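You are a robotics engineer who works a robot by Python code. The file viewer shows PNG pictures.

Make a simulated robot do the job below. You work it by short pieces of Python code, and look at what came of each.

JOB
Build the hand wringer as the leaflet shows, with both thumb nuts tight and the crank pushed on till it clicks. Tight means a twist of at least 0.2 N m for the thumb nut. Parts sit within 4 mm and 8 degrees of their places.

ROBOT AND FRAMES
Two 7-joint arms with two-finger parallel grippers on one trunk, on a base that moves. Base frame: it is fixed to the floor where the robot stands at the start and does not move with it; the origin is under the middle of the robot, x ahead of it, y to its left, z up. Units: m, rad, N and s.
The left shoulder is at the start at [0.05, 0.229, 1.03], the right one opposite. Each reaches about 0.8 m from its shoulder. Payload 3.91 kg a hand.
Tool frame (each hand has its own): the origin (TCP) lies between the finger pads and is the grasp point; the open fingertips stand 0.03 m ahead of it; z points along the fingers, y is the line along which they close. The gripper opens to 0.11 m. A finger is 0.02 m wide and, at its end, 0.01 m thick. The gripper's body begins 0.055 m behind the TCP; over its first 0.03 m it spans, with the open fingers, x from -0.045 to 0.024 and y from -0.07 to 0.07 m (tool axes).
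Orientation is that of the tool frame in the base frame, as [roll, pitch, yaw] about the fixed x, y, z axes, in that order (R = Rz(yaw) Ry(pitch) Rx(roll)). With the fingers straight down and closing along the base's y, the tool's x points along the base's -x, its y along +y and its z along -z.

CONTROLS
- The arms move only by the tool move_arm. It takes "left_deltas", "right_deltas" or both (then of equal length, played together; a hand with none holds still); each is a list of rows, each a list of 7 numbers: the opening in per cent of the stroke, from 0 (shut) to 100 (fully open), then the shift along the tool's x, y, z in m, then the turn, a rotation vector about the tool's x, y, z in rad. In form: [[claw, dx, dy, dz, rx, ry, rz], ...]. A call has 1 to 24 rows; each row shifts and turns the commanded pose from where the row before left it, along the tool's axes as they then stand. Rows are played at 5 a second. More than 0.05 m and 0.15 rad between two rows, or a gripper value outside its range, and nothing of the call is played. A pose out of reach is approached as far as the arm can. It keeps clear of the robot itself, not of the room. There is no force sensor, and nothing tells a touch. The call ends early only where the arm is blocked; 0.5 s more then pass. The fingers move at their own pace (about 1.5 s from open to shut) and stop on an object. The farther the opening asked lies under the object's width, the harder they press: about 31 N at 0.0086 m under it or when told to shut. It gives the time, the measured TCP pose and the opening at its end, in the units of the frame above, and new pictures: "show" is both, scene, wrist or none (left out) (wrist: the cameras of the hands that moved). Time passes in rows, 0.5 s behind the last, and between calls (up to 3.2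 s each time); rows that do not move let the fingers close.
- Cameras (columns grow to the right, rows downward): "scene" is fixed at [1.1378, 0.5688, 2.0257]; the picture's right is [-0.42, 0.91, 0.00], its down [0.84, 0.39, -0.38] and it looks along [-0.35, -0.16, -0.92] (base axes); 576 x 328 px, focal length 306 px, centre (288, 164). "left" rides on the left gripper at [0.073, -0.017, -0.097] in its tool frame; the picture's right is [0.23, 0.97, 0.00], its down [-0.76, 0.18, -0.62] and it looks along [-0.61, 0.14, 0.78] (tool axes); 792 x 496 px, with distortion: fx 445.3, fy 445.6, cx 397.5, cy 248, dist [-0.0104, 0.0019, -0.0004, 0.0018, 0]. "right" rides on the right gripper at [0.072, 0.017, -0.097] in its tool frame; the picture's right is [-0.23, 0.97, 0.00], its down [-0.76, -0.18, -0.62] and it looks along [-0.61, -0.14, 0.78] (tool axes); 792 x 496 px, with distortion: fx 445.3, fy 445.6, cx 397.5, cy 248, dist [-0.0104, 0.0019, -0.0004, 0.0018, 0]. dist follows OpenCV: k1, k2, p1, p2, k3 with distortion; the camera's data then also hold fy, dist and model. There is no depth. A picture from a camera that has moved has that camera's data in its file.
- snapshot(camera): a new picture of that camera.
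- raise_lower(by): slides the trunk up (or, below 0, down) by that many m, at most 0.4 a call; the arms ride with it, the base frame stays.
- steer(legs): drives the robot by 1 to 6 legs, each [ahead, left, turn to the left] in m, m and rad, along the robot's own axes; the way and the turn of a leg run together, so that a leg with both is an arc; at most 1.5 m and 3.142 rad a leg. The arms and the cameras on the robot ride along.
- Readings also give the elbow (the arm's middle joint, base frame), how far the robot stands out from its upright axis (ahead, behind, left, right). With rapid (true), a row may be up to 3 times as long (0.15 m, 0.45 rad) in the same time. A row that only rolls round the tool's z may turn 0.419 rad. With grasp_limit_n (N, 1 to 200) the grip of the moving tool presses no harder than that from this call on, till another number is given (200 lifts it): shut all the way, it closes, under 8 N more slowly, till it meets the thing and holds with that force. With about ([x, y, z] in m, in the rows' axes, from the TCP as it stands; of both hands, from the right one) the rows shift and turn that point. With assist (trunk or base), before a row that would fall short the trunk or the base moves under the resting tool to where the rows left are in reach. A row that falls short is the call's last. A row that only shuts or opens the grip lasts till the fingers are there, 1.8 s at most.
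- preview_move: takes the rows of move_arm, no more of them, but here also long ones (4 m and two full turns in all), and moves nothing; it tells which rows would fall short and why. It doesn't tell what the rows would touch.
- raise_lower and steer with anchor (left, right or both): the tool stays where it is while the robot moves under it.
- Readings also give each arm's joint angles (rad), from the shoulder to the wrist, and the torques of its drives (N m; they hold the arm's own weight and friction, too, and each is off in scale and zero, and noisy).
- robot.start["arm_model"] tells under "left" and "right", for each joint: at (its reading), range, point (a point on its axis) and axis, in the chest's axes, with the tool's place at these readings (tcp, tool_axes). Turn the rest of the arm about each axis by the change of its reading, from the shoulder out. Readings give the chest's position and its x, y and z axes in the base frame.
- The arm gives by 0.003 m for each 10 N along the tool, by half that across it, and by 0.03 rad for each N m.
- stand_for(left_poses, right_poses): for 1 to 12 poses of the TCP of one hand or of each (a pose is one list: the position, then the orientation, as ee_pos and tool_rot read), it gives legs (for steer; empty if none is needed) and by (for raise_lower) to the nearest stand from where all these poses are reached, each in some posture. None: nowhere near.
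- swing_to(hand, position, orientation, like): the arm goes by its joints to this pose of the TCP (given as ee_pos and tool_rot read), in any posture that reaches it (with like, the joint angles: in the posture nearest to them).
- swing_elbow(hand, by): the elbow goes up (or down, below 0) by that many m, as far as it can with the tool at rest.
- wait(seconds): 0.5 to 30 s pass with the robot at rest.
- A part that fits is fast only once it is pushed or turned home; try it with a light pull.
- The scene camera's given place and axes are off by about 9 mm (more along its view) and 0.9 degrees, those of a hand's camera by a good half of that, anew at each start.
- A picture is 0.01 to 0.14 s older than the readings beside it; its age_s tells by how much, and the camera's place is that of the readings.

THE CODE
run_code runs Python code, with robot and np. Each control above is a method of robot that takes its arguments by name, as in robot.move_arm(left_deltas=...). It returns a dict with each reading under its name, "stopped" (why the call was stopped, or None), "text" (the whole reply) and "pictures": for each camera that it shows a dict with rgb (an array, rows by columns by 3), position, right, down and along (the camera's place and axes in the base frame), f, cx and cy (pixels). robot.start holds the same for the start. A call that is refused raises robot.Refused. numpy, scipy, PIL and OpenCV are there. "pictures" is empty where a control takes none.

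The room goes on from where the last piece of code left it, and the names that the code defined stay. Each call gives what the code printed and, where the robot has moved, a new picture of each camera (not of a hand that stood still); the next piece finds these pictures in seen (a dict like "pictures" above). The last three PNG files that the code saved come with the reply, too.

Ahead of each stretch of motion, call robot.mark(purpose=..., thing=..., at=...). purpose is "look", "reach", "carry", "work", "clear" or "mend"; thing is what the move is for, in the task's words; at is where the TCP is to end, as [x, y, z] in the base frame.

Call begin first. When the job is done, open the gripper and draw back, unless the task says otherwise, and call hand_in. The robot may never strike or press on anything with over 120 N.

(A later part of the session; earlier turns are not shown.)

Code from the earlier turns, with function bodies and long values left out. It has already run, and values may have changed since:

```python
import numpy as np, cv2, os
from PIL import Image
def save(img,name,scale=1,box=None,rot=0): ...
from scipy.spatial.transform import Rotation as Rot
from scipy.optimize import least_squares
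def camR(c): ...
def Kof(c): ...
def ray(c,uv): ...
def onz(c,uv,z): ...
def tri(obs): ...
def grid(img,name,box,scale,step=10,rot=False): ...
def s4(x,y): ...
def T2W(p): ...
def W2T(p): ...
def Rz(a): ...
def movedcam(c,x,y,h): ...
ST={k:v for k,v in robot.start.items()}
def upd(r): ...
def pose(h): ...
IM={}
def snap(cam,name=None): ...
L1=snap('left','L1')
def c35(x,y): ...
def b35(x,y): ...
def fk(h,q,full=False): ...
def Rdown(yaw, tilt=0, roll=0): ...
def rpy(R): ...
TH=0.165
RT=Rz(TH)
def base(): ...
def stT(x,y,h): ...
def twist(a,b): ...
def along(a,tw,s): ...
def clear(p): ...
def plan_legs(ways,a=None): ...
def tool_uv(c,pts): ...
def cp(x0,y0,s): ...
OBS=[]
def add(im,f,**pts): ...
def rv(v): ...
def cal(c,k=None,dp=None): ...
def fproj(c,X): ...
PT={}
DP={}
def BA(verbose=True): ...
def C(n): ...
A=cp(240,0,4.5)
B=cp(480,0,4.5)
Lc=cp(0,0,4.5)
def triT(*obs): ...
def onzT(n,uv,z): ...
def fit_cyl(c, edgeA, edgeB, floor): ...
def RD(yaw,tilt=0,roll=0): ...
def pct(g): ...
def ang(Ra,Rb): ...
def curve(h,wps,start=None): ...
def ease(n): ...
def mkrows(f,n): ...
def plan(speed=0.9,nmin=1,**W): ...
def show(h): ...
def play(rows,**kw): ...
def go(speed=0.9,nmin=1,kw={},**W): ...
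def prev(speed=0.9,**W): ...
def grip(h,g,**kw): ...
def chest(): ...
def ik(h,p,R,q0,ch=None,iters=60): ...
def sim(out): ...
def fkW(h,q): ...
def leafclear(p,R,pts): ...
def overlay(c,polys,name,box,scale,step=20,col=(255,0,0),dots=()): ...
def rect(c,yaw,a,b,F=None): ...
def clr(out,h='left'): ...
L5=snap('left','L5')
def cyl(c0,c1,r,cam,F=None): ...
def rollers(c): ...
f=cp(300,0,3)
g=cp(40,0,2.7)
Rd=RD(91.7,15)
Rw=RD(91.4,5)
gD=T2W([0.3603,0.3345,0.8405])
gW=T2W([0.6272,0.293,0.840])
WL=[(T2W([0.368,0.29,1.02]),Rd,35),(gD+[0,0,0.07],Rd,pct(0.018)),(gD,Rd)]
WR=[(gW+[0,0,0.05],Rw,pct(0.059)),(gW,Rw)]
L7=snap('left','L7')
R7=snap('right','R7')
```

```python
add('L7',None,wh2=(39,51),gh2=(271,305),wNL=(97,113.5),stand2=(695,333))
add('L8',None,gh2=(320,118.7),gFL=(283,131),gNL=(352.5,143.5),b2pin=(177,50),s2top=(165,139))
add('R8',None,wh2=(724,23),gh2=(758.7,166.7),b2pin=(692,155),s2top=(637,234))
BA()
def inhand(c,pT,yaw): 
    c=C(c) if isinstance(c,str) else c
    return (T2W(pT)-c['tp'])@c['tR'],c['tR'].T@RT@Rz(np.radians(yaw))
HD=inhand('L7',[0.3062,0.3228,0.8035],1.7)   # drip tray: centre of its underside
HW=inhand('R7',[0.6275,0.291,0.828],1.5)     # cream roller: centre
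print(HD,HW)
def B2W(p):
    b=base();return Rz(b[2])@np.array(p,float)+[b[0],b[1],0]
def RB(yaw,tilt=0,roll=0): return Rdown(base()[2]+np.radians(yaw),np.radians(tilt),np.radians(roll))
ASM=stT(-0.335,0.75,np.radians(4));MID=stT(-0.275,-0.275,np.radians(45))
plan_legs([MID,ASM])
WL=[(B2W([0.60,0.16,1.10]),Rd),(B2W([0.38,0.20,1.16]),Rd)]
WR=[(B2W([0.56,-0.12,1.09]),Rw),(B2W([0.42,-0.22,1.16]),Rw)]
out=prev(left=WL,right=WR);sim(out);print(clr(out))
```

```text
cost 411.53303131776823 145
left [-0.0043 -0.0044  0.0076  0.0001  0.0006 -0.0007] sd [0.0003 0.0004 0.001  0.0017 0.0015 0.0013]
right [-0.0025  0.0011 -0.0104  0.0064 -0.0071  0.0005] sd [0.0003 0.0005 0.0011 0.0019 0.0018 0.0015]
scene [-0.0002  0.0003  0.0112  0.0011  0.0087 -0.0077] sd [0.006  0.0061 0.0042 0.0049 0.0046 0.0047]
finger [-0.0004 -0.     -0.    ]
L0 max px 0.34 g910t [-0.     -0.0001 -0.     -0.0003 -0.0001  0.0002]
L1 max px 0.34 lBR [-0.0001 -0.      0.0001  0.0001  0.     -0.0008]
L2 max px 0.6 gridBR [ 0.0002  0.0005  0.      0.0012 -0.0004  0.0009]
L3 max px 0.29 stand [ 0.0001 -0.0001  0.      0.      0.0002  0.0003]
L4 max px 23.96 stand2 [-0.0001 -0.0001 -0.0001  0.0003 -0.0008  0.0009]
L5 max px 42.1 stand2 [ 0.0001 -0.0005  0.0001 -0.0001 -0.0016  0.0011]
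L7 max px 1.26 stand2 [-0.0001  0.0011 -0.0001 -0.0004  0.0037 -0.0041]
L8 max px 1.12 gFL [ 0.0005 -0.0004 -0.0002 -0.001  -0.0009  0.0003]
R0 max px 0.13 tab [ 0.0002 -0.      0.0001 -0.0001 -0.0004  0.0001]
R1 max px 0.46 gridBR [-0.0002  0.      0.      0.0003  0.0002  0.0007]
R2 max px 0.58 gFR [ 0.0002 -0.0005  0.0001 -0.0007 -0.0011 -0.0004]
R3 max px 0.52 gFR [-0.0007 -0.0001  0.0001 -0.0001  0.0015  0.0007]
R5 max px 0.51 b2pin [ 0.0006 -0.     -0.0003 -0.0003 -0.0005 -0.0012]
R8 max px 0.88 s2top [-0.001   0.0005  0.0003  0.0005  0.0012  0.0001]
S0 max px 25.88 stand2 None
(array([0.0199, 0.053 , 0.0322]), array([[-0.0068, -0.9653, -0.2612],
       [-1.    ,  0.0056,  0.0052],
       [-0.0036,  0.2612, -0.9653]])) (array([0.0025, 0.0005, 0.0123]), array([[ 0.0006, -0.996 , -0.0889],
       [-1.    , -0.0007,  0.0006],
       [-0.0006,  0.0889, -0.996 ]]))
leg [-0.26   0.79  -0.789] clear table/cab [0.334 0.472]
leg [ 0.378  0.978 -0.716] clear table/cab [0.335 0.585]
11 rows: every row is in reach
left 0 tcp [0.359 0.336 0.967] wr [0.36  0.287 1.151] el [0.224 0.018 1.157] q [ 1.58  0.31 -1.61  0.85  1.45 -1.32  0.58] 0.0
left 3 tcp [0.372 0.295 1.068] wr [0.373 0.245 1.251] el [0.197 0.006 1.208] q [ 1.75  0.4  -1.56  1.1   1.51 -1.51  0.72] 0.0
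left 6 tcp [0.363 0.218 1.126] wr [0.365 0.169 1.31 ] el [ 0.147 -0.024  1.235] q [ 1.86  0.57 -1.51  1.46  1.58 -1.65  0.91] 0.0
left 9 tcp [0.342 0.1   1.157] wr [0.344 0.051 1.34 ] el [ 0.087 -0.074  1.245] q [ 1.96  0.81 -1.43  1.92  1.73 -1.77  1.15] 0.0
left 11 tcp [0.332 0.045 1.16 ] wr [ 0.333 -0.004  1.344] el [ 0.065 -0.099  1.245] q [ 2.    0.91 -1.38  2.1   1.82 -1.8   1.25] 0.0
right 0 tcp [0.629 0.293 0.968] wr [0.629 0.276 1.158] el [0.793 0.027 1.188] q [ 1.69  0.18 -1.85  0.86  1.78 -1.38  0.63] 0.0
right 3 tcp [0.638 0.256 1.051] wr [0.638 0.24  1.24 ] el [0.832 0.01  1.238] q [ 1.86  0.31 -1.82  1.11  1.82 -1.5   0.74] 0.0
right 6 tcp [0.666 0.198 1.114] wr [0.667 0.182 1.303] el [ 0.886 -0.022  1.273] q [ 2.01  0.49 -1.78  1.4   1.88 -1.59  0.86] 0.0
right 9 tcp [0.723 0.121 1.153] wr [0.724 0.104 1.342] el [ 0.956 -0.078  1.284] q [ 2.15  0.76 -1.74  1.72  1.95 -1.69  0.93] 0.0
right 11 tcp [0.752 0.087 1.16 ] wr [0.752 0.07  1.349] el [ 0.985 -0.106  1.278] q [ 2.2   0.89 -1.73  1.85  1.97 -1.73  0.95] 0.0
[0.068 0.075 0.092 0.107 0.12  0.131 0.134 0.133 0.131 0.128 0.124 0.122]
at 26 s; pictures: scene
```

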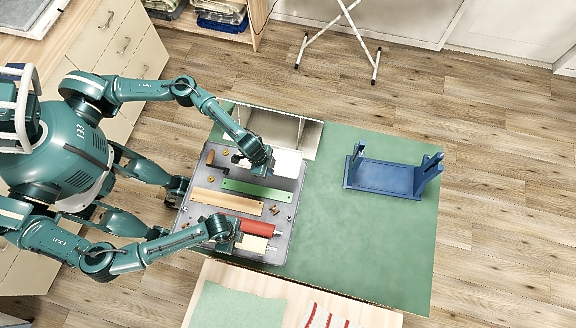

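```python
OBS[:]=[o for o in OBS if not(o[0]=='L7' and o[1]=='stand2')];BA()
for n in('gh1','gh2','wh2','nut1','nut2','b2pin','s2top','stand','stand2','tab'): print(n,W2T(PT[n]))
HD=inhand('L7',[0.3062,0.3228,0.8035],1.7);HW=inhand('R7',[0.6275,0.291,0.828],1.5)
r=go(left=WL,right=WR)
r=upd(robot.steer(legs=plan_legs([MID,ASM])));print(W2T([*base()[:2],0]),np.degrees(base()[2]-TH),ST['clock'],ST['stands out'])
L9=snap('left','L9');R9=snap('right','R9')
```

```text
cost 29.853326615120924 143
left [-0.0043 -0.0045  0.0073  0.0009  0.0004 -0.0005] sd [0.0003 0.0004 0.001  0.0017 0.0015 0.0013]
right [-0.0026  0.0011 -0.0107  0.0068 -0.0072  0.0003] sd [0.0003 0.0005 0.0011 0.0019 0.0018 0.0015]
scene [-0.0005  0.0005  0.0099  0.0023  0.0077 -0.012 ] sd [0.0059 0.0061 0.0041 0.0048 0.0046 0.0041]
finger [-0.0004  0.0001 -0.0001]
L0 max px 0.33 g910t [-0.0001 -0.0001 -0.     -0.0003  0.      0.0002]
L1 max px 0.36 lBR [-0.0001 -0.      0.0001  0.0002  0.0002 -0.0009]
L2 max px 0.6 gridBR [ 0.0002  0.0005 -0.      0.001  -0.0004  0.0009]
L3 max px 0.32 stand [ 0.0001 -0.     -0.     -0.0002  0.0001 -0.0002]
L4 max px 0.66 gFL [-0.     -0.0002  0.      0.0005  0.0001  0.0007]
L5 max px 0.46 gNL [ 0.0002 -0.0001 -0.      0.0001  0.0001 -0.001 ]
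L7 max px 0.2 gh2 [-0.0002  0.0004 -0.0001 -0.0003 -0.0001  0.0002]
L8 max px 1.09 gFL [ 0.0004 -0.0004 -0.0002 -0.0008 -0.0007  0.0002]
R0 max px 0.13 tab [ 0.0002 -0.      0.0001 -0.     -0.0004  0.0001]
R1 max px 0.44 gridBR [-0.0001  0.0001 -0.      0.0003  0.0003  0.0007]
R2 max px 0.56 gFR [ 0.0002 -0.0005  0.0001 -0.0007 -0.0011 -0.0004]
R3 max px 0.56 gFR [-0.0006 -0.0001  0.     -0.0002  0.0015  0.0006]
R5 max px 0.54 b2pin [ 0.0007 -0.0001 -0.0002 -0.0002 -0.0005 -0.0011]
R8 max px 0.83 s2top [-0.0009  0.0005  0.0003  0.0006  0.0011  0.    ]
S0 max px 0.38 gh1 None
gh1 [0.4082 0.1528 0.814 ]
gh2 [0.3999 0.4227 0.814 ]
wh2 [0.4536 0.3168 0.8159]
nut1 [0.2745 0.1088 0.8188]
nut2 [0.4058 0.0885 0.8186]
b2pin [0.467  0.3802 0.843 ]
s2top [0.4849 0.446  0.8361]
stand [0.2082 0.0661 0.802 ]
stand2 [0.2086 0.4893 0.799 ]
tab [-0.0001  0.003   0.7977]
left T [0.3343 0.0455 1.1614] z [-0.011  0.257 -0.966] x [ 0.026 -0.966 -0.257] gap 0.0026 elbowT [ 0.068 -0.096  1.25 ] q [1.99, 0.902, -1.379, 2.103, 1.817, -1.798, 1.26] tq [9.14, -1.44, 5.22, -2.48, -0.21, 0.18, 0.02]
right T [0.7523 0.0868 1.1589] z [ 0.002  0.089 -0.996] x [ 0.027 -0.996 -0.089] gap 0.0494 elbowT [ 0.986 -0.105  1.28 ] q [2.18, 0.892, -1.716, 1.855, 1.955, -1.731, 0.948] tq [12.83, -2.82, 6.83, -3.15, -0.06, -0.06, -0.02]
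leg [-0.26   0.79  -0.789] clear table/cab [0.334 0.472]
leg [ 0.378  0.978 -0.716] clear table/cab [0.335 0.585]
[-0.3225  0.7594  0.    ] 3.036676314193363 44.3 [0.457, 0.295, 0.523, 0.523]
at 44 s; pictures: scene, right, left
```

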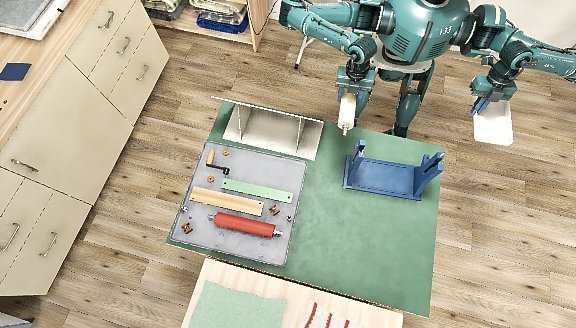

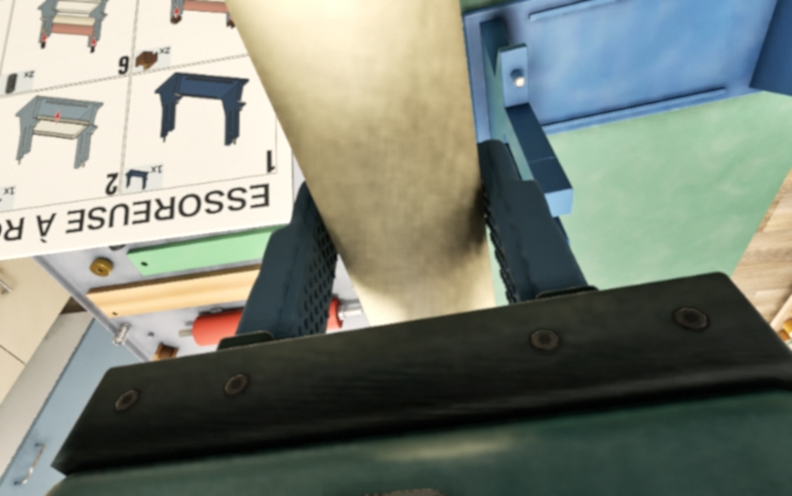

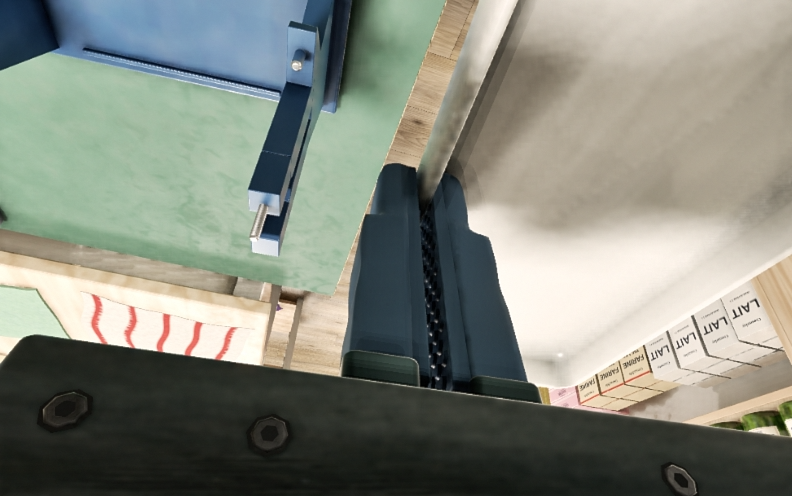

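```python
grid(L9['rgb'],'a.png',(200,0,380,270),5.5,10)
grid(R9['rgb'],'b.png',(450,0,792,260),4.5,20)
im=np.vstack([grid(L9['rgb'],None,(0,0,300,120),5,20),grid(L5['rgb'],None,(300,300,600,400),5,20),grid(L1['rgb'],None,(492,235,792,365),5,20)])
Image.fromarray(im).save('c.png')
```

```text
at 44 s; pictures: a.png, b.png, c.png
```

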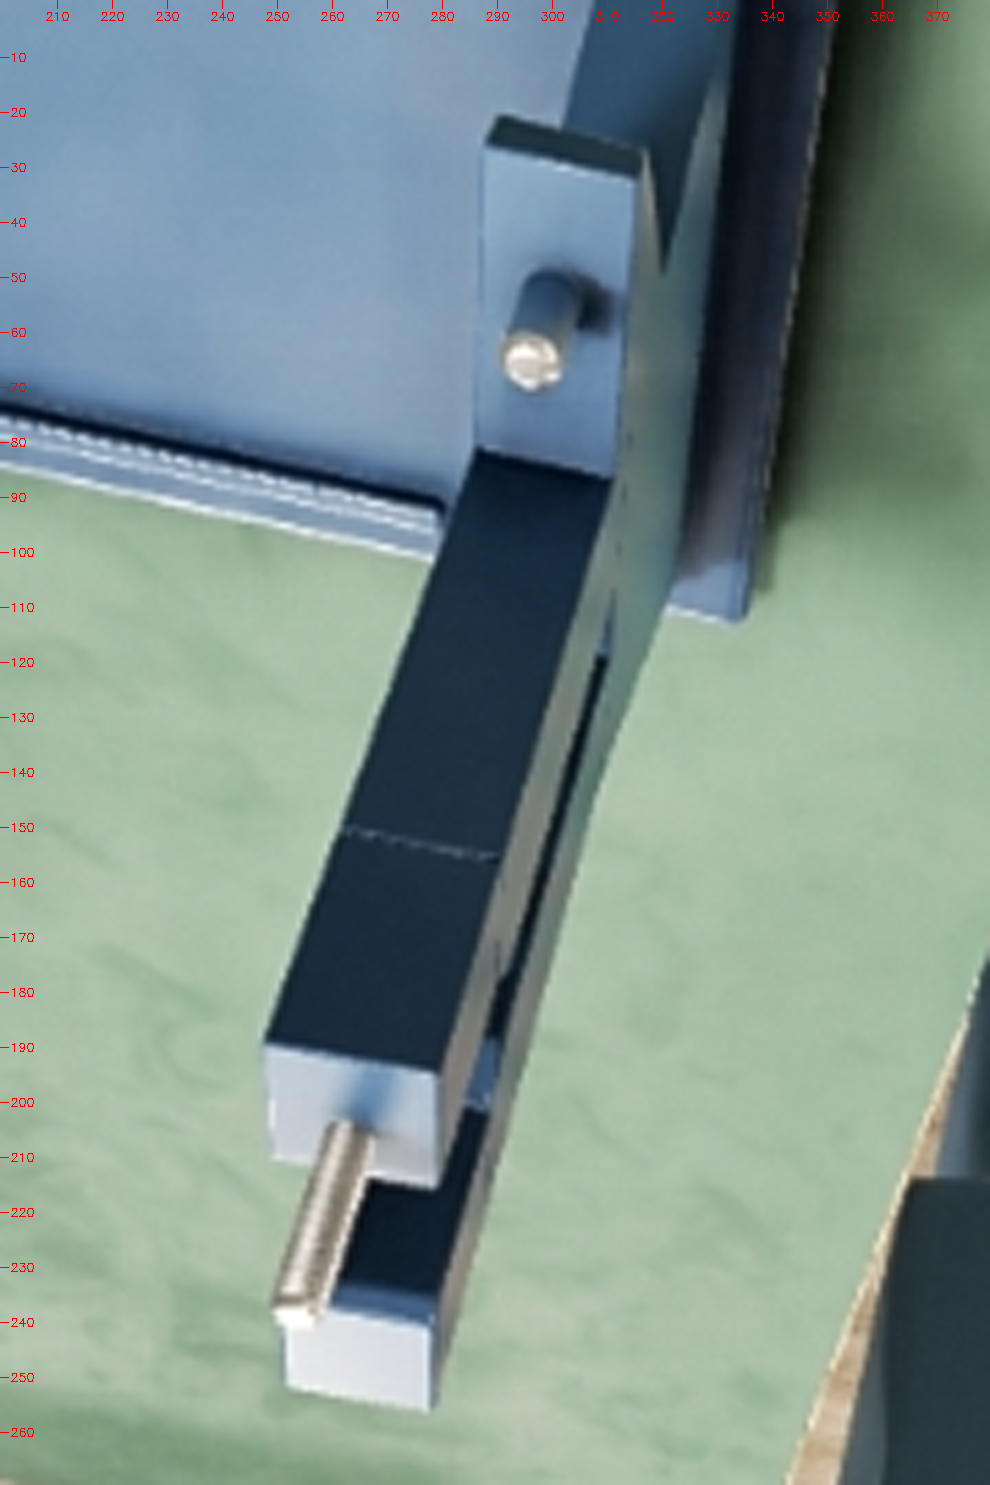

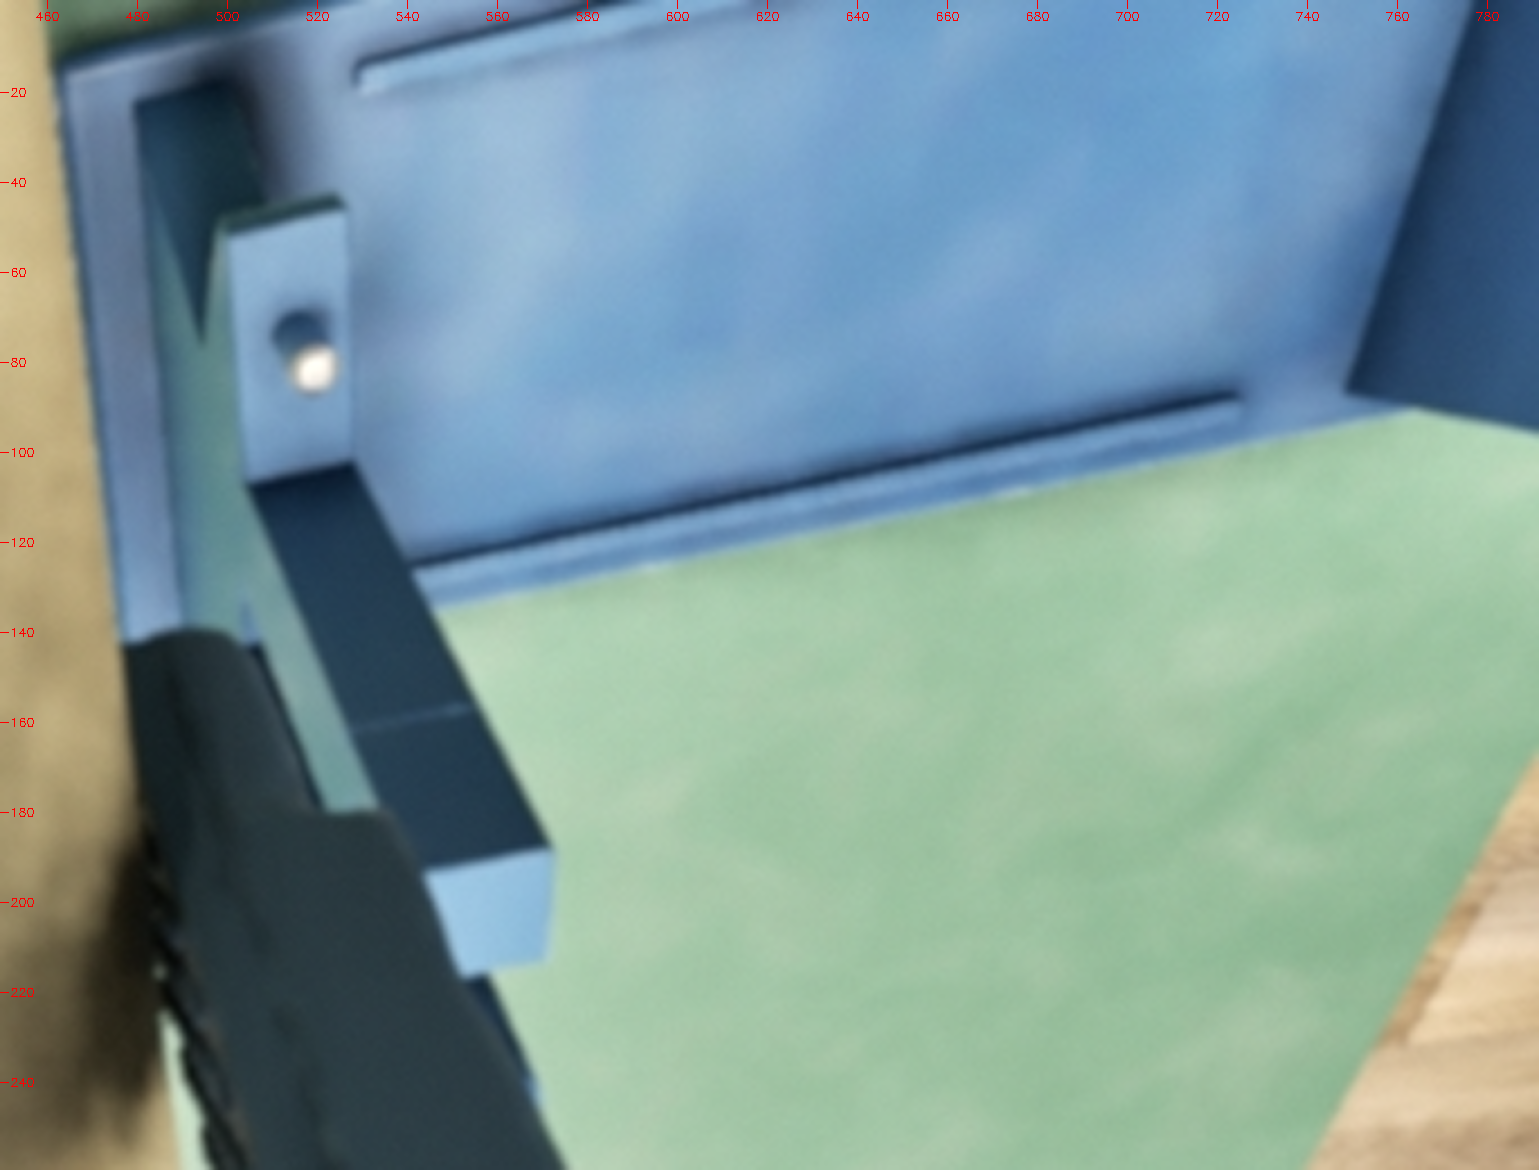

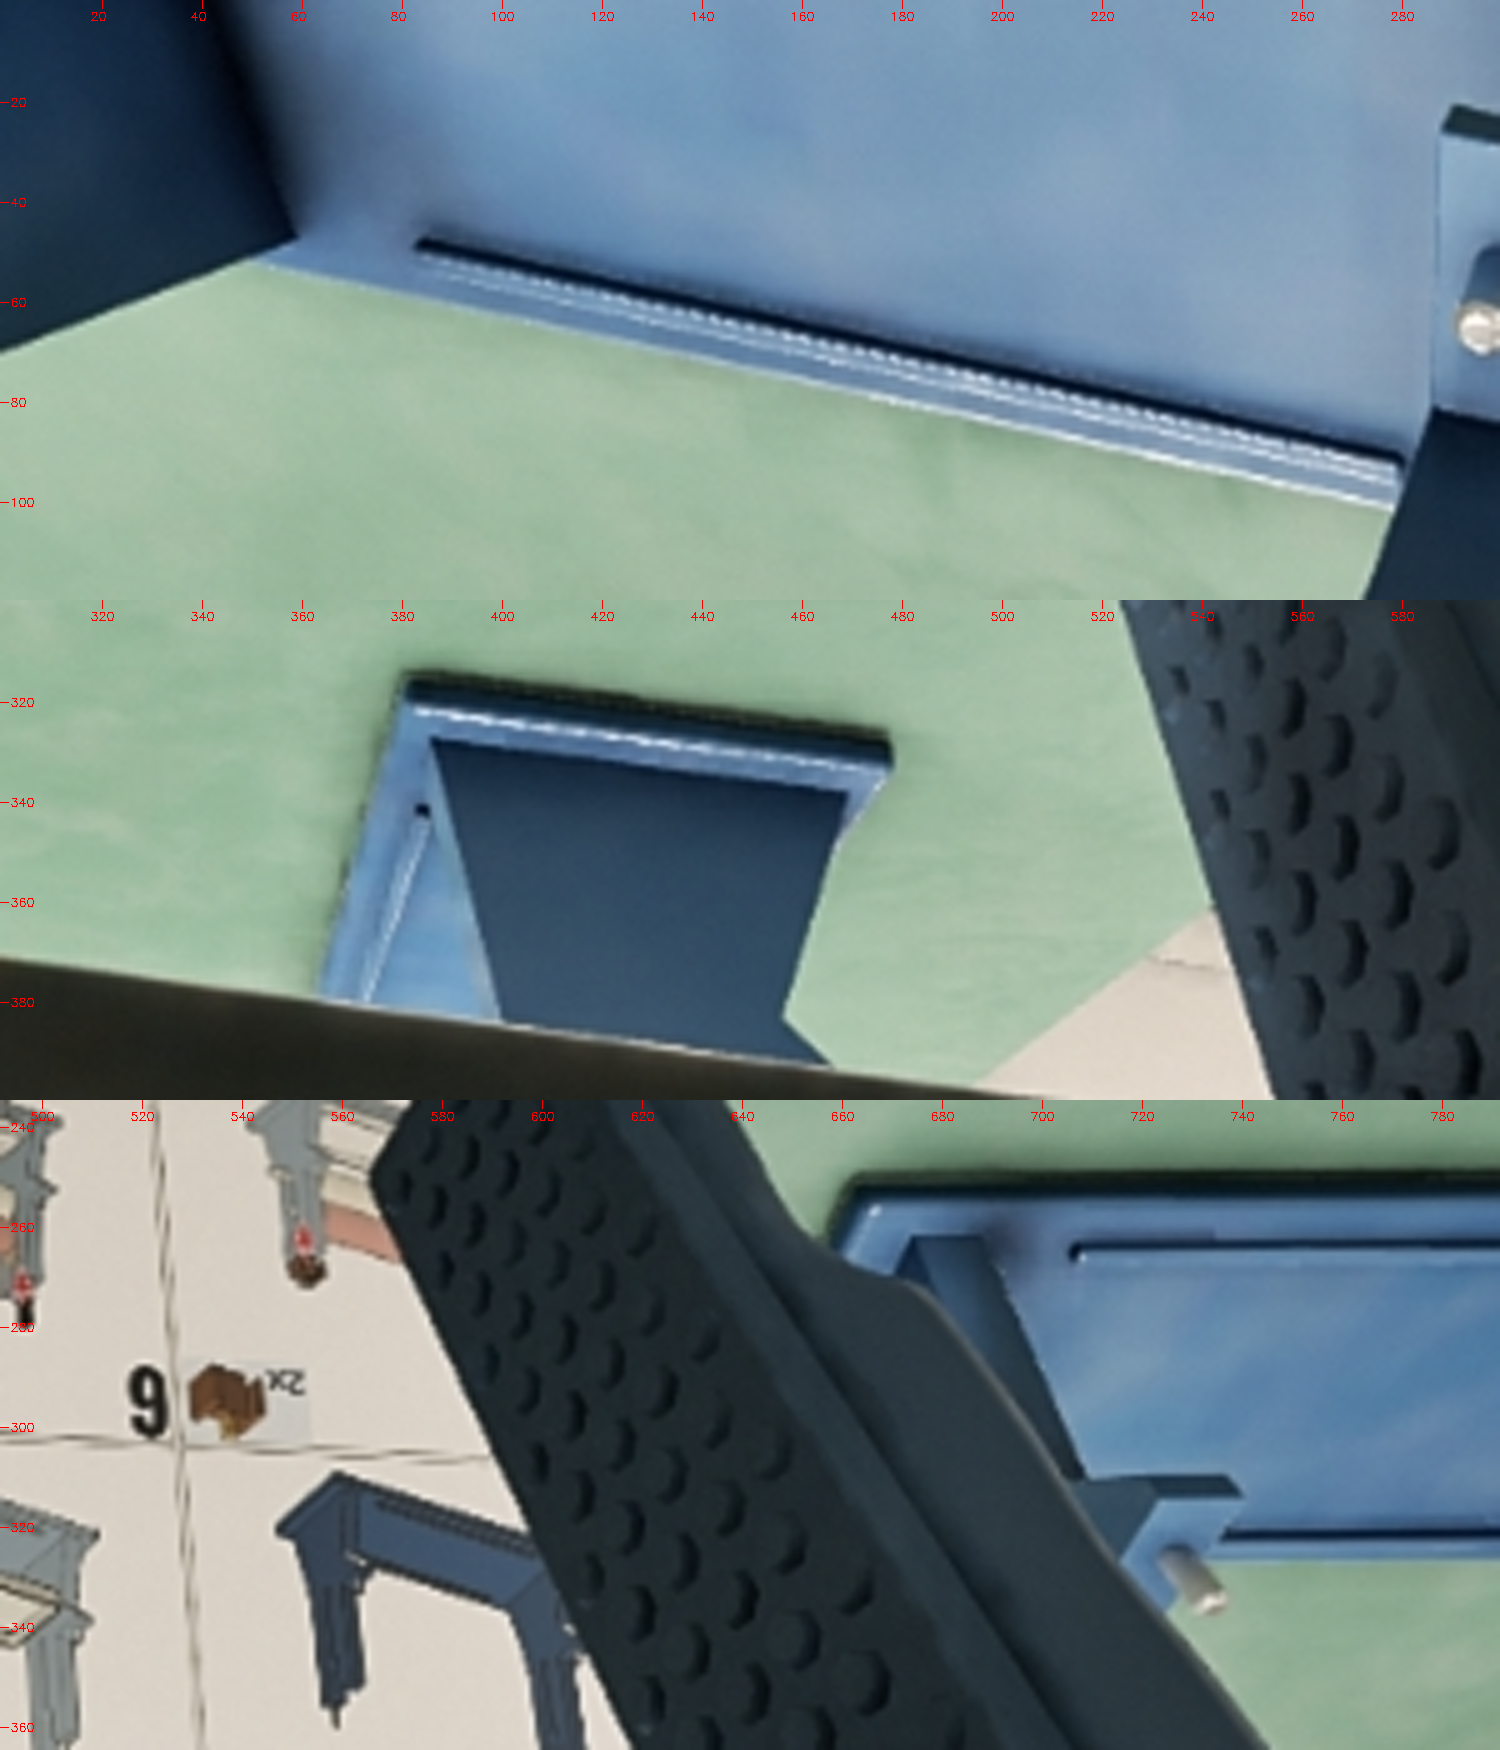

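```python
FP=dict(zb=0.81,yi=0.128,yo=0.146,xf=0.068,zl=0.92,xl=0.075,xp=0.03,zt=1.04,xs=0.011,xpin=0.055,zpin=0.938,xst=0.02,zst=1.07,xr=0.057,xro=0.062,yr=0.1,zseam=1.0)
FR=np.array([0.225,0.783,np.radians(4)])   # frame centre (table coords) and yaw
def F2W(p,fr=None):
    fr=FR if fr is None else fr
    return T2W([fr[0],fr[1],0])+np.array(p,float)@Rz(TH+fr[2]).T
def W2F(p,fr=None):
    fr=FR if fr is None else fr
    return (np.array(p,float)-T2W([fr[0],fr[1],0]))@Rz(TH+fr[2])
FOBS=[]
def fadd(im,f,lst,dy=0):
    for e,uv in lst: FOBS.append((im,e,np.array(f(uv[0],uv[1]-dy) if f else uv,float)))
ym='(yi+yo)/2'
fadd('L0',cp(440,180,4),[('-xf,-yo,zb',(149,171)),('-xf,-yi,zb',(214,168)),('-xl,-yo,zl',(211,367)),('-xl,-yi,zl',(284,366)),('-xp,-yo,zl',(195,486)),('-xp,-yi,zl',(264,486)),(f'-xpin,-{ym},zpin',(251,461)),('-xp,-yo,zt',(268,843)),('-xp,-yi,zt',(357,842)),('-xf,yi,zb',(1001,164)),('-xf,yo,zb',(1056,161)),('-xl,yi,zl',(1221,360)),('-xl,yo,zl',(1297,359)),('-xp,yi,zl',(1153,476)),('-xp,yo,zl',(1219,476)),(f'-xpin,{ym},zpin',(1268,449)),('-xro,-yr,zb',(293,177)),('-xro,yr,zb',(914,174)),('-xp,-yo,zseam',(246,718)),('-xp,-yi,zseam',(321,717)),('-xp,yi,zseam',(1337,708))])
fadd('L9',cp(200,0,5.5),[('-xl,yi,zl',(485,146)),('-xl,yo,zl',(637,180)),('-xp,yi,zl',(475,448)),('-xp,yo,zl',(612,480)),(f'-xpin,{ym},zpin',(531,364)),('-xp,yi,zt',(264,1042)),('-xp,yo,zt',(441,1074)),('-xs,yi,zt',(274,1158)),('-xs,yo,zt',(438,1189)),('xs,yo,zt',(433,1324)),('xp,yi,zt',(285,1386)),('xp,yo,zt',(431,1411)),(f'-xst,{ym},zst',(297,1313)),(f'-xst,{ym},zt',(354,1135)),('-xp,yi,zseam',(340,829)),('-xp,yo,zseam',(498,857))])
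fadd('L9',cp(0,0,5),[('xf,-yi,zb',(297,238)),('xr,-yr,zb',(420,238)),('xr,yr,zb',(1402,453))])
fadd('R9',cp(450,0,4.5),[('-xf,-yo,zb',(134,103)),('-xf,-yi,zb',(228,80)),('-xl,-yo,zl',(229,238)),('-xl,-yi,zl',(346,209)),('-xp,-yo,zl',(246,485)),('-xp,-yi,zl',(355,462)),(f'-xpin,-{ym},zpin',(314,369)),('-xp,-yo,zt',(424,873)),('-xp,-yi,zt',(553,847)),('-xs,-yi,zt',(546,959)),('xf,yi,zb',(1346,390)),('xr,yr,zb',(1239,393)),('-xro,-yr,zb',(357,65)),('-xp,-yi,zseam',(470,707))])
fadd('L5',cp(300,300,5),[('xf,-yo,zb',(431,738)),('-xf,-yo,zb',(849,793))],600)
fadd('L1',cp(492,235,5),[('-xf,-yo,zb',(912,1236)),('-xf,-yi,zb',(980,1236)),('-xl,-yo,zl',(1157,1498)),('-xl,-yi,zl',(1244,1497)),(f'-xpin,-{ym},zpin',(1211,1601)),('-xro,-yr,zb',(1076,1243))],1100)
def fitframe(ims=None,shape=True,commit=True,sp=1.0):
    global FR
    obs=[o for o in FOBS if ims is None or o[0] in ims];ims=sorted({o[0] for o in obs});keys=list(FP) if shape else []
    code={i:[compile(o[1],'','eval') for o in obs if o[0]==i] for i in ims};uv={i:np.array([o[2] for o in obs if o[0]==i]) for i in ims}
    def un(x):
        p=dict(FP);p.update(zip(keys,x[3:3+len(keys)]));return x[:3],p,x[3+len(keys):].reshape(-1,6)
    def err(x):
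        fr,p,dp=un(x);return {i:fproj(cal(IM[i],None,d),F2W([eval(e,{},p) for e in code[i]],fr))-uv[i] for i,d in zip(ims,dp)}
    def res(x):
        fr,p,dp=un(x);return np.concatenate([e.ravel()/0.5 for e in err(x).values()]+[(dp/np.array([.0007]*3+[.0018]*3)/sp).ravel(),[(p[k]-FP[k])/0.02 for k in keys]])
    s=least_squares(res,np.concatenate([FR,[FP[k] for k in keys],np.zeros(6*len(ims))]),loss='soft_l1',f_scale=2,x_scale=0.001);fr,p,dp=un(s.x)
    print('frame',fr[:2],np.degrees(fr[2]).round(2),'cost',round(s.cost,1))
    if shape: print({k:round(float(v),4) for k,v in p.items()})
    for (i,e),d in zip(err(s.x).items(),dp):
        print(' ',i,'max px',np.abs(e).max().round(2),d)
        if commit: DP[i]=d
    if commit: FR=fr.copy();FP.update(p)
    return fr
fitframe()
```

```text
frame [0.2162 0.7789] 4.28 cost 54.3
{'zb': 0.8142, 'yi': 0.1256, 'yo': 0.1447, 'xf': 0.0641, 'zl': 0.924, 'xl': 0.0775, 'xp': 0.0335, 'zt': 1.0398, 'xs': 0.0135, 'xpin': 0.0599, 'zpin': 0.9407, 'xst': 0.0203, 'zst': 1.0662, 'xr': 0.0571, 'xro': 0.0611, 'yr': 0.0991, 'zseam': 1.004}
  L0 max px 1.27 [ 0.0001 -0.     -0.0001 -0.0014 -0.0011 -0.0005]
  L1 max px 0.78 [ 0.0006 -0.0002  0.0001 -0.0003 -0.0013 -0.0025]
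  L5 max px 0.21 [ 0.0004  0.0001 -0.      0.0001 -0.0007 -0.0015]
  L9 max px 0.78 [-0.0004 -0.0004 -0.0005  0.001   0.     -0.0001]
  R9 max px 3.14 [-0.0007  0.0006  0.0006 -0.0004  0.0023 -0.0001]
at 44 s; pictures: none, as the robot has not moved
```

```python
D=lambda z,a,b,c=(0.3062,0.3228):rect([c[0],c[1],z],1.7,a,b)
pl=[D(0.8215,0.111,0.247)]
a=overlay('L5',pl,None,(400,15,580,105),8,10);b=overlay('L5',pl,None,(340,200,520,285),8,10)
Image.fromarray(np.vstack([a,b])).save('a.png')
a=overlay('R3',pl,None,(550,50,690,120),10,10);b=overlay('R3',pl,None,(550,225,690,285),10,10)
Image.fromarray(np.vstack([a,b])).save('b.png')
a=overlay('L7',pl,None,(300,230,792,420),3,20);b=overlay('L9',[],None,(300,230,792,420),3,20)
Image.fromarray(np.vstack([a,b])).save('c.png')
```

```text
at 44 s; pictures: a.png, b.png, c.png
```

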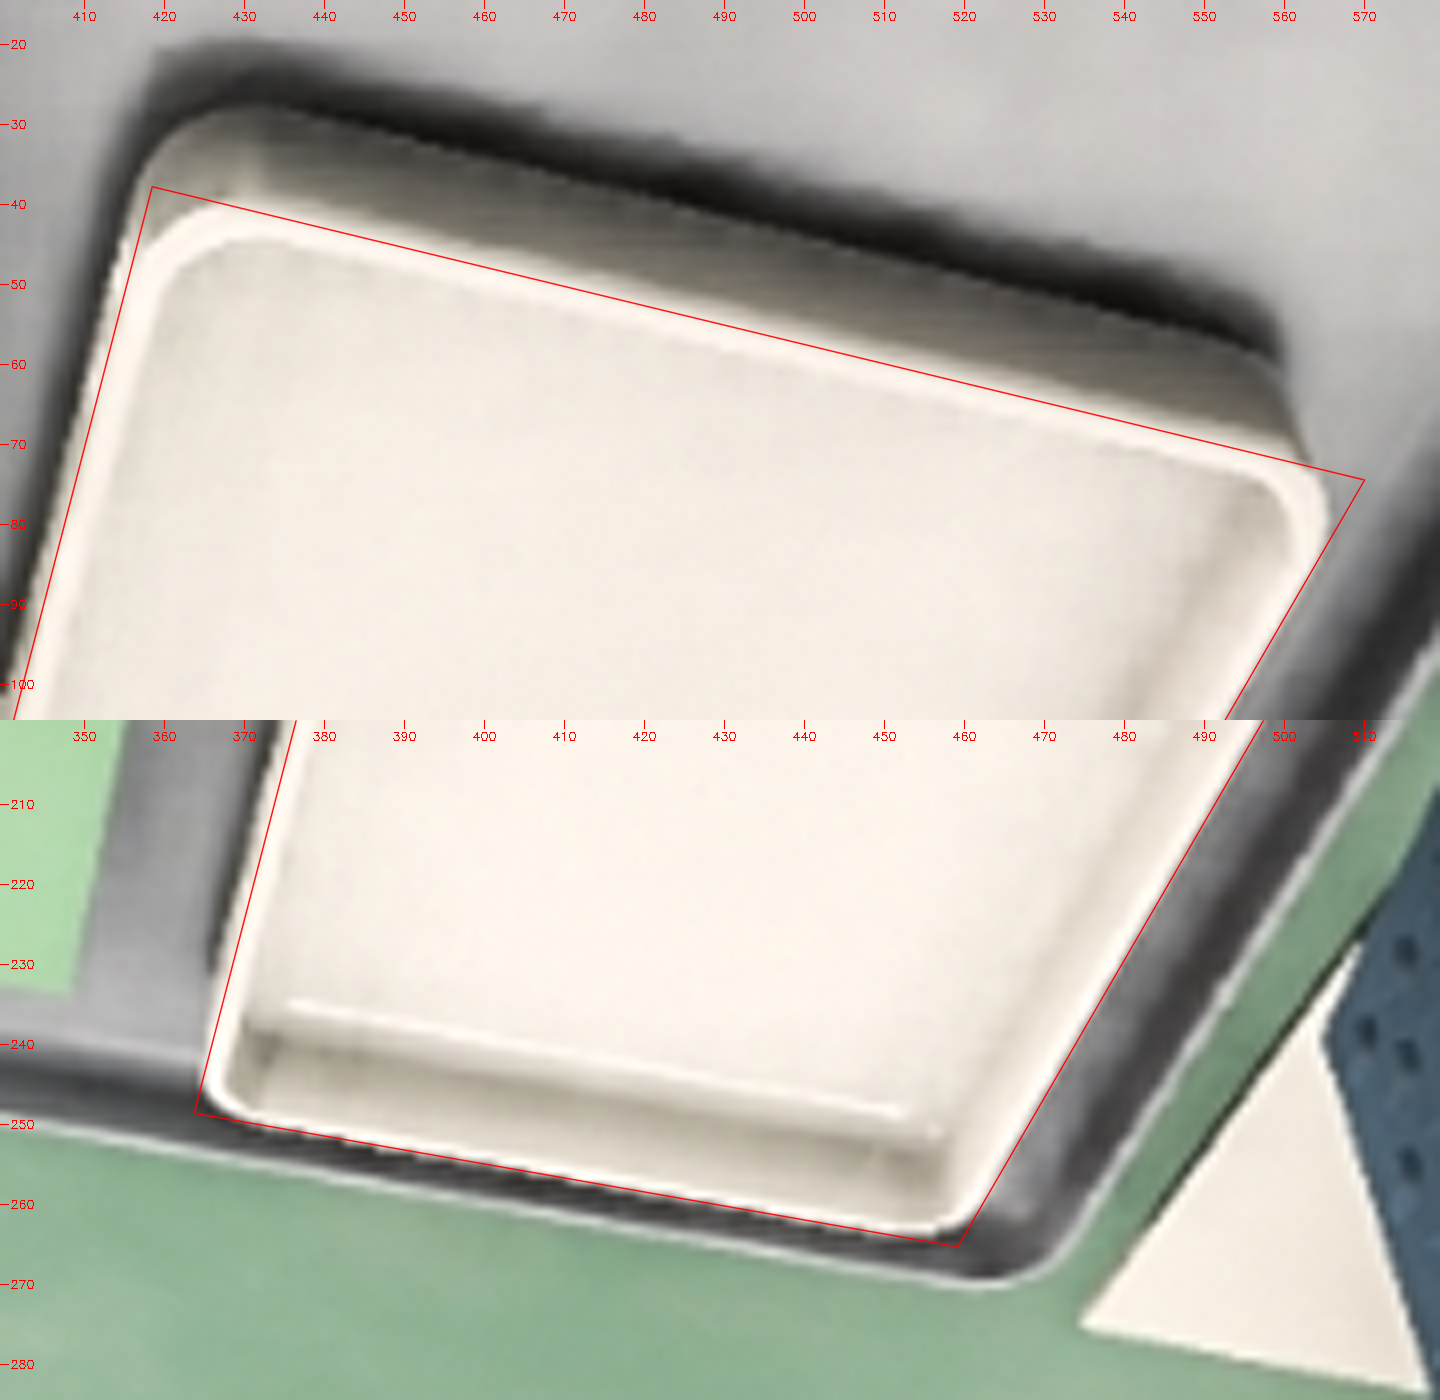

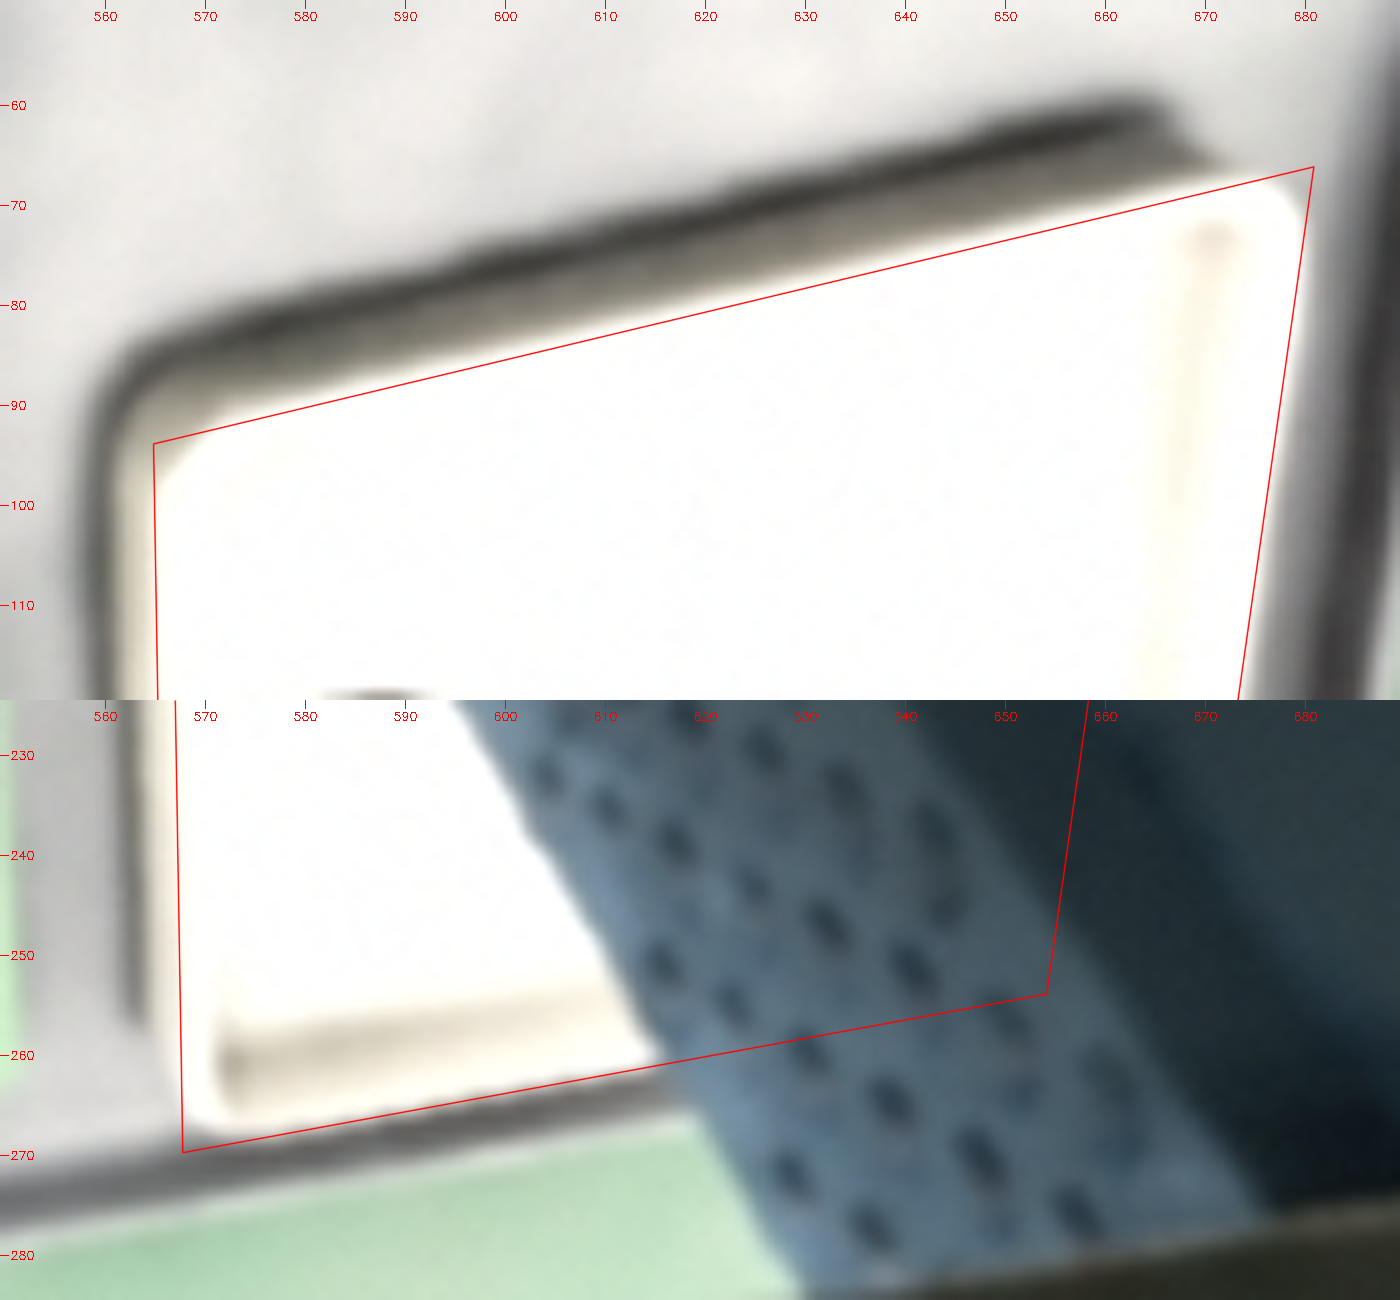

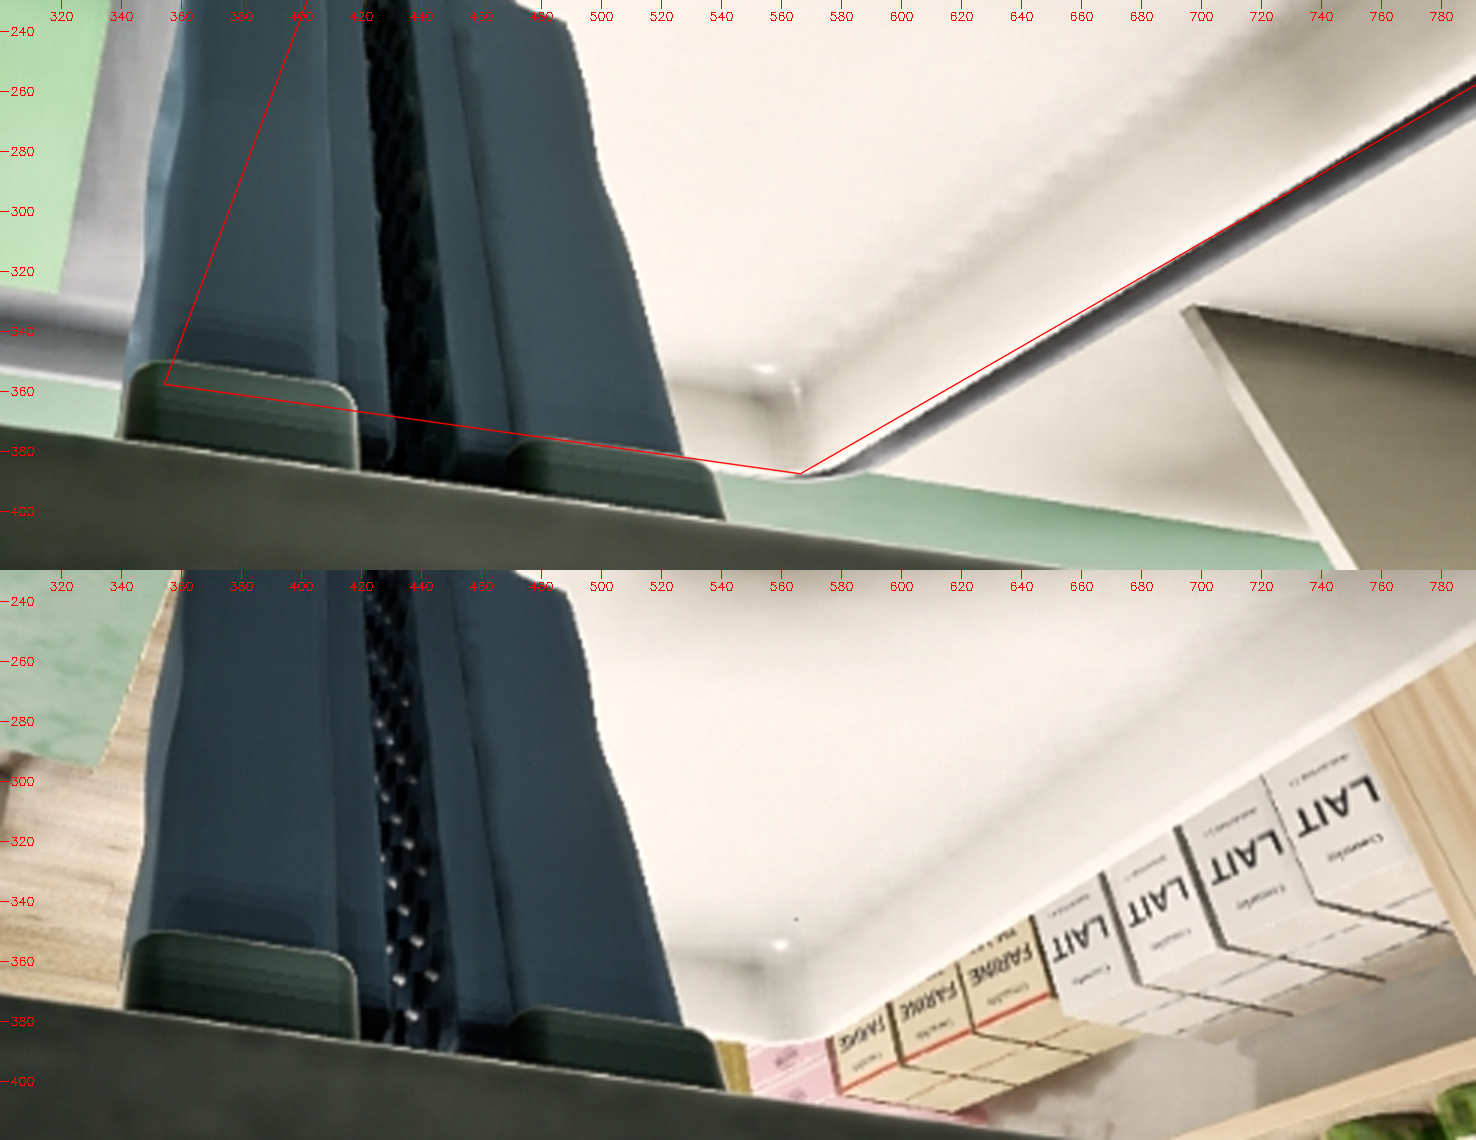

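```python
f1=cp(400,15,8);f2=lambda X,Y:cp(340,200,8)(X,Y-720);f3=cp(300,230,3);f4=cp(170,20,4.5)
E=[('L5',f1(260,207),1,-1),('L5',f1(1280,452),1,-1),('L5',f1(1325,545),0,-1),('L5',f1(1225,715),0,-1),('L5',f2(260,1122),1,1),('L5',f2(880,1232),1,1),('L5',f2(292,725),0,1),('L5',f2(207,1060),0,1),('L5',f2(1255,725),0,-1),('L5',f2(975,1200),0,-1),
('L7',f3(720,471),1,1),('L7',f3(770,477),1,1),('L7',f3(850,461),0,-1),('L7',f3(1470,77),0,-1),('L4',f4(490,784),1,-1),('L4',f4(900,862),1,-1),('L4',f4(490,1308),1,1),('L4',f4(770,1354),1,1),('L3',Lc(800,1347),1,1),('L3',Lc(1020,1379),1,1),('L3',Lc(1056,1300),0,-1),('L3',Lc(630,648),1,-1)]
def res(x):
    return [((onzT(n,uv,x[2])-[x[0],x[1],0])@Rz(x[3]))[k]-s*x[4+k]/2 for n,uv,k,s in E]
s=least_squares(res,[0.306,0.323,0.822,0.03,0.11,0.245],x_scale=0.001);print(s.x,np.degrees(s.x[3]),(s.fun*1000).round(1))
DRIP=s.x
```

```text
[0.3072 0.3188 0.8247 0.03   0.1102 0.2446] 1.7194284506725488 [ 0.8  0.6  0.3  0.4  0.3  0.7  0.1 -0.1  0.8  1.5  1.1  0.8 -0.6 -0.1 -0.7 -0.6 -1.5  0.4 -1.1 -0.7 -2.4 -0.1]
at 44 s; pictures: none, as the robot has not moved
```

```python
def RF(yaw,tilt=0,roll=0): return Rdown(TH+FR[2]+np.radians(yaw),np.radians(tilt),np.radians(roll))
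def toolfor(H,pF,yawF=0,Robj=None):
    Ro=Rz(TH+FR[2]+np.radians(yawF)) if Robj is None else Robj
    R=Ro@H[1].T;return F2W(pF)-R@H[0],R
def objpose(H,c):
    if isinstance(c,str) and c in('left','right'): p,R=pose(c)
    else: c=C(c) if isinstance(c,str) else c;p,R=c['tp'],c['tR']
    return p+R@H[0],R@H[1]
def showobj(H,c):
    p,R=objpose(H,c);print('obj F',W2F(p),'rpy deg',Rot.from_matrix(Rz(TH+FR[2]).T@R).as_euler('xyz',degrees=True).round(2))
HD=inhand('L7',[0.3072,0.3195,0.8045],1.72)
p1,RDp=toolfor(HD,[0,0,1.115],180);p2,_=toolfor(HD,[0,0,1.052],180);p3,_=toolfor(HD,[0,0,0.815],180)
print(W2F(p1),W2F(pose('left')[0]),W2F(pose('right')[0]))
robot.mark(purpose='carry',thing='drip tray',at=[float(x) for x in p3])
WL=[(p1+[0,0,0.005],RDp),(p2,RDp)]
out=prev(left=WL+[(p3,RDp)]);sim(out)
for p,R,g in out['left'][1][::2]:
    o=p+R@HD[0];Ro=R@HD[1];cs=W2F(np.array([o+Ro@[a*.055,b*.123,0] for a in(1,-1) for b in(1,-1)]));print(cs.round(3).tolist())
```

```text
[-0.0521 -0.0132  1.15  ] [-0.1568  0.2047  1.1611] [-0.1278 -0.2144  1.1599]
21 rows: every row is in reach
left 0 tcp [0.045 0.971 1.161] wr [-0.004  0.967  1.345] el [-0.112  1.23   1.246] q [ 1.99  0.9  -1.38  2.09  1.82 -1.8   1.25] 0.0
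left 3 tcp [0.086 0.899 1.161] wr [0.039 0.91  1.345] el [-0.06   1.179  1.253] q [ 1.94  0.67 -1.38  1.92  1.77 -1.72  0.99] 0.0
left 6 tcp [0.126 0.83  1.16 ] wr [0.086 0.859 1.344] el [-0.022  1.123  1.25 ] q [ 1.88  0.46 -1.37  1.68  1.75 -1.65  0.6 ] 0.0
left 9 tcp [0.152 0.784 1.159] wr [0.126 0.826 1.342] el [-0.002  1.079  1.243] q [ 1.84  0.31 -1.35  1.47  1.76 -1.64  0.16] 0.0
left 12 tcp [0.164 0.763 1.156] wr [0.155 0.812 1.34 ] el [0.008 1.052 1.234] q [ 1.8   0.21 -1.32  1.3   1.79 -1.67 -0.27] 0.0
left 15 tcp [0.165 0.762 1.067] wr [0.161 0.811 1.251] el [0.013 1.065 1.186] q [ 1.65  0.26 -1.38  1.41  1.71 -1.54 -0.38] 0.0
left 18 tcp [0.165 0.762 0.941] wr [0.161 0.811 1.124] el [0.01  1.071 1.122] q [ 1.45  0.28 -1.51  1.45  1.55 -1.34 -0.4 ] 0.0
left 21 tcp [0.165 0.762 0.85 ] wr [0.161 0.811 1.033] el [0.004 1.063 1.078] q [ 1.31  0.26 -1.59  1.37  1.45 -1.2  -0.45] 0.0
[[-0.047, 0.202, 1.125], [-0.293, 0.201, 1.127], [-0.048, 0.312, 1.126], [-0.294, 0.311, 1.127]]
[[-0.027, 0.134, 1.126], [-0.269, 0.18, 1.127], [-0.007, 0.242, 1.125], [-0.248, 0.288, 1.127]]
[[-0.01, 0.054, 1.125], [-0.232, 0.158, 1.126], [0.037, 0.153, 1.125], [-0.186, 0.258, 1.126]]
[[-0.004, -0.014, 1.125], [-0.193, 0.143, 1.126], [0.067, 0.07, 1.125], [-0.123, 0.227, 1.126]]
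[[-0.008, -0.067, 1.124], [-0.152, 0.132, 1.125], [0.081, -0.003, 1.124], [-0.062, 0.197, 1.125]]
[[-0.021, -0.103, 1.123], [-0.111, 0.126, 1.123], [0.081, -0.064, 1.123], [-0.008, 0.166, 1.123]]
[[-0.043, -0.121, 1.121], [-0.072, 0.123, 1.121], [0.066, -0.108, 1.121], [0.038, 0.136, 1.121]]
[[-0.055, -0.123, 1.08], [-0.055, 0.123, 1.08], [0.055, -0.123, 1.08], [0.055, 0.123, 1.08]]
[[-0.055, -0.123, 0.99], [-0.055, 0.123, 0.99], [0.055, -0.123, 0.99], [0.055, 0.123, 0.99]]
[[-0.055, -0.123, 0.906], [-0.055, 0.123, 0.906], [0.055, -0.123, 0.906], [0.055, 0.123, 0.906]]
[[-0.055, -0.123, 0.832], [-0.055, 0.123, 0.832], [0.055, -0.123, 0.832], [0.055, 0.123, 0.832]]
at 44 s; pictures: scene
```

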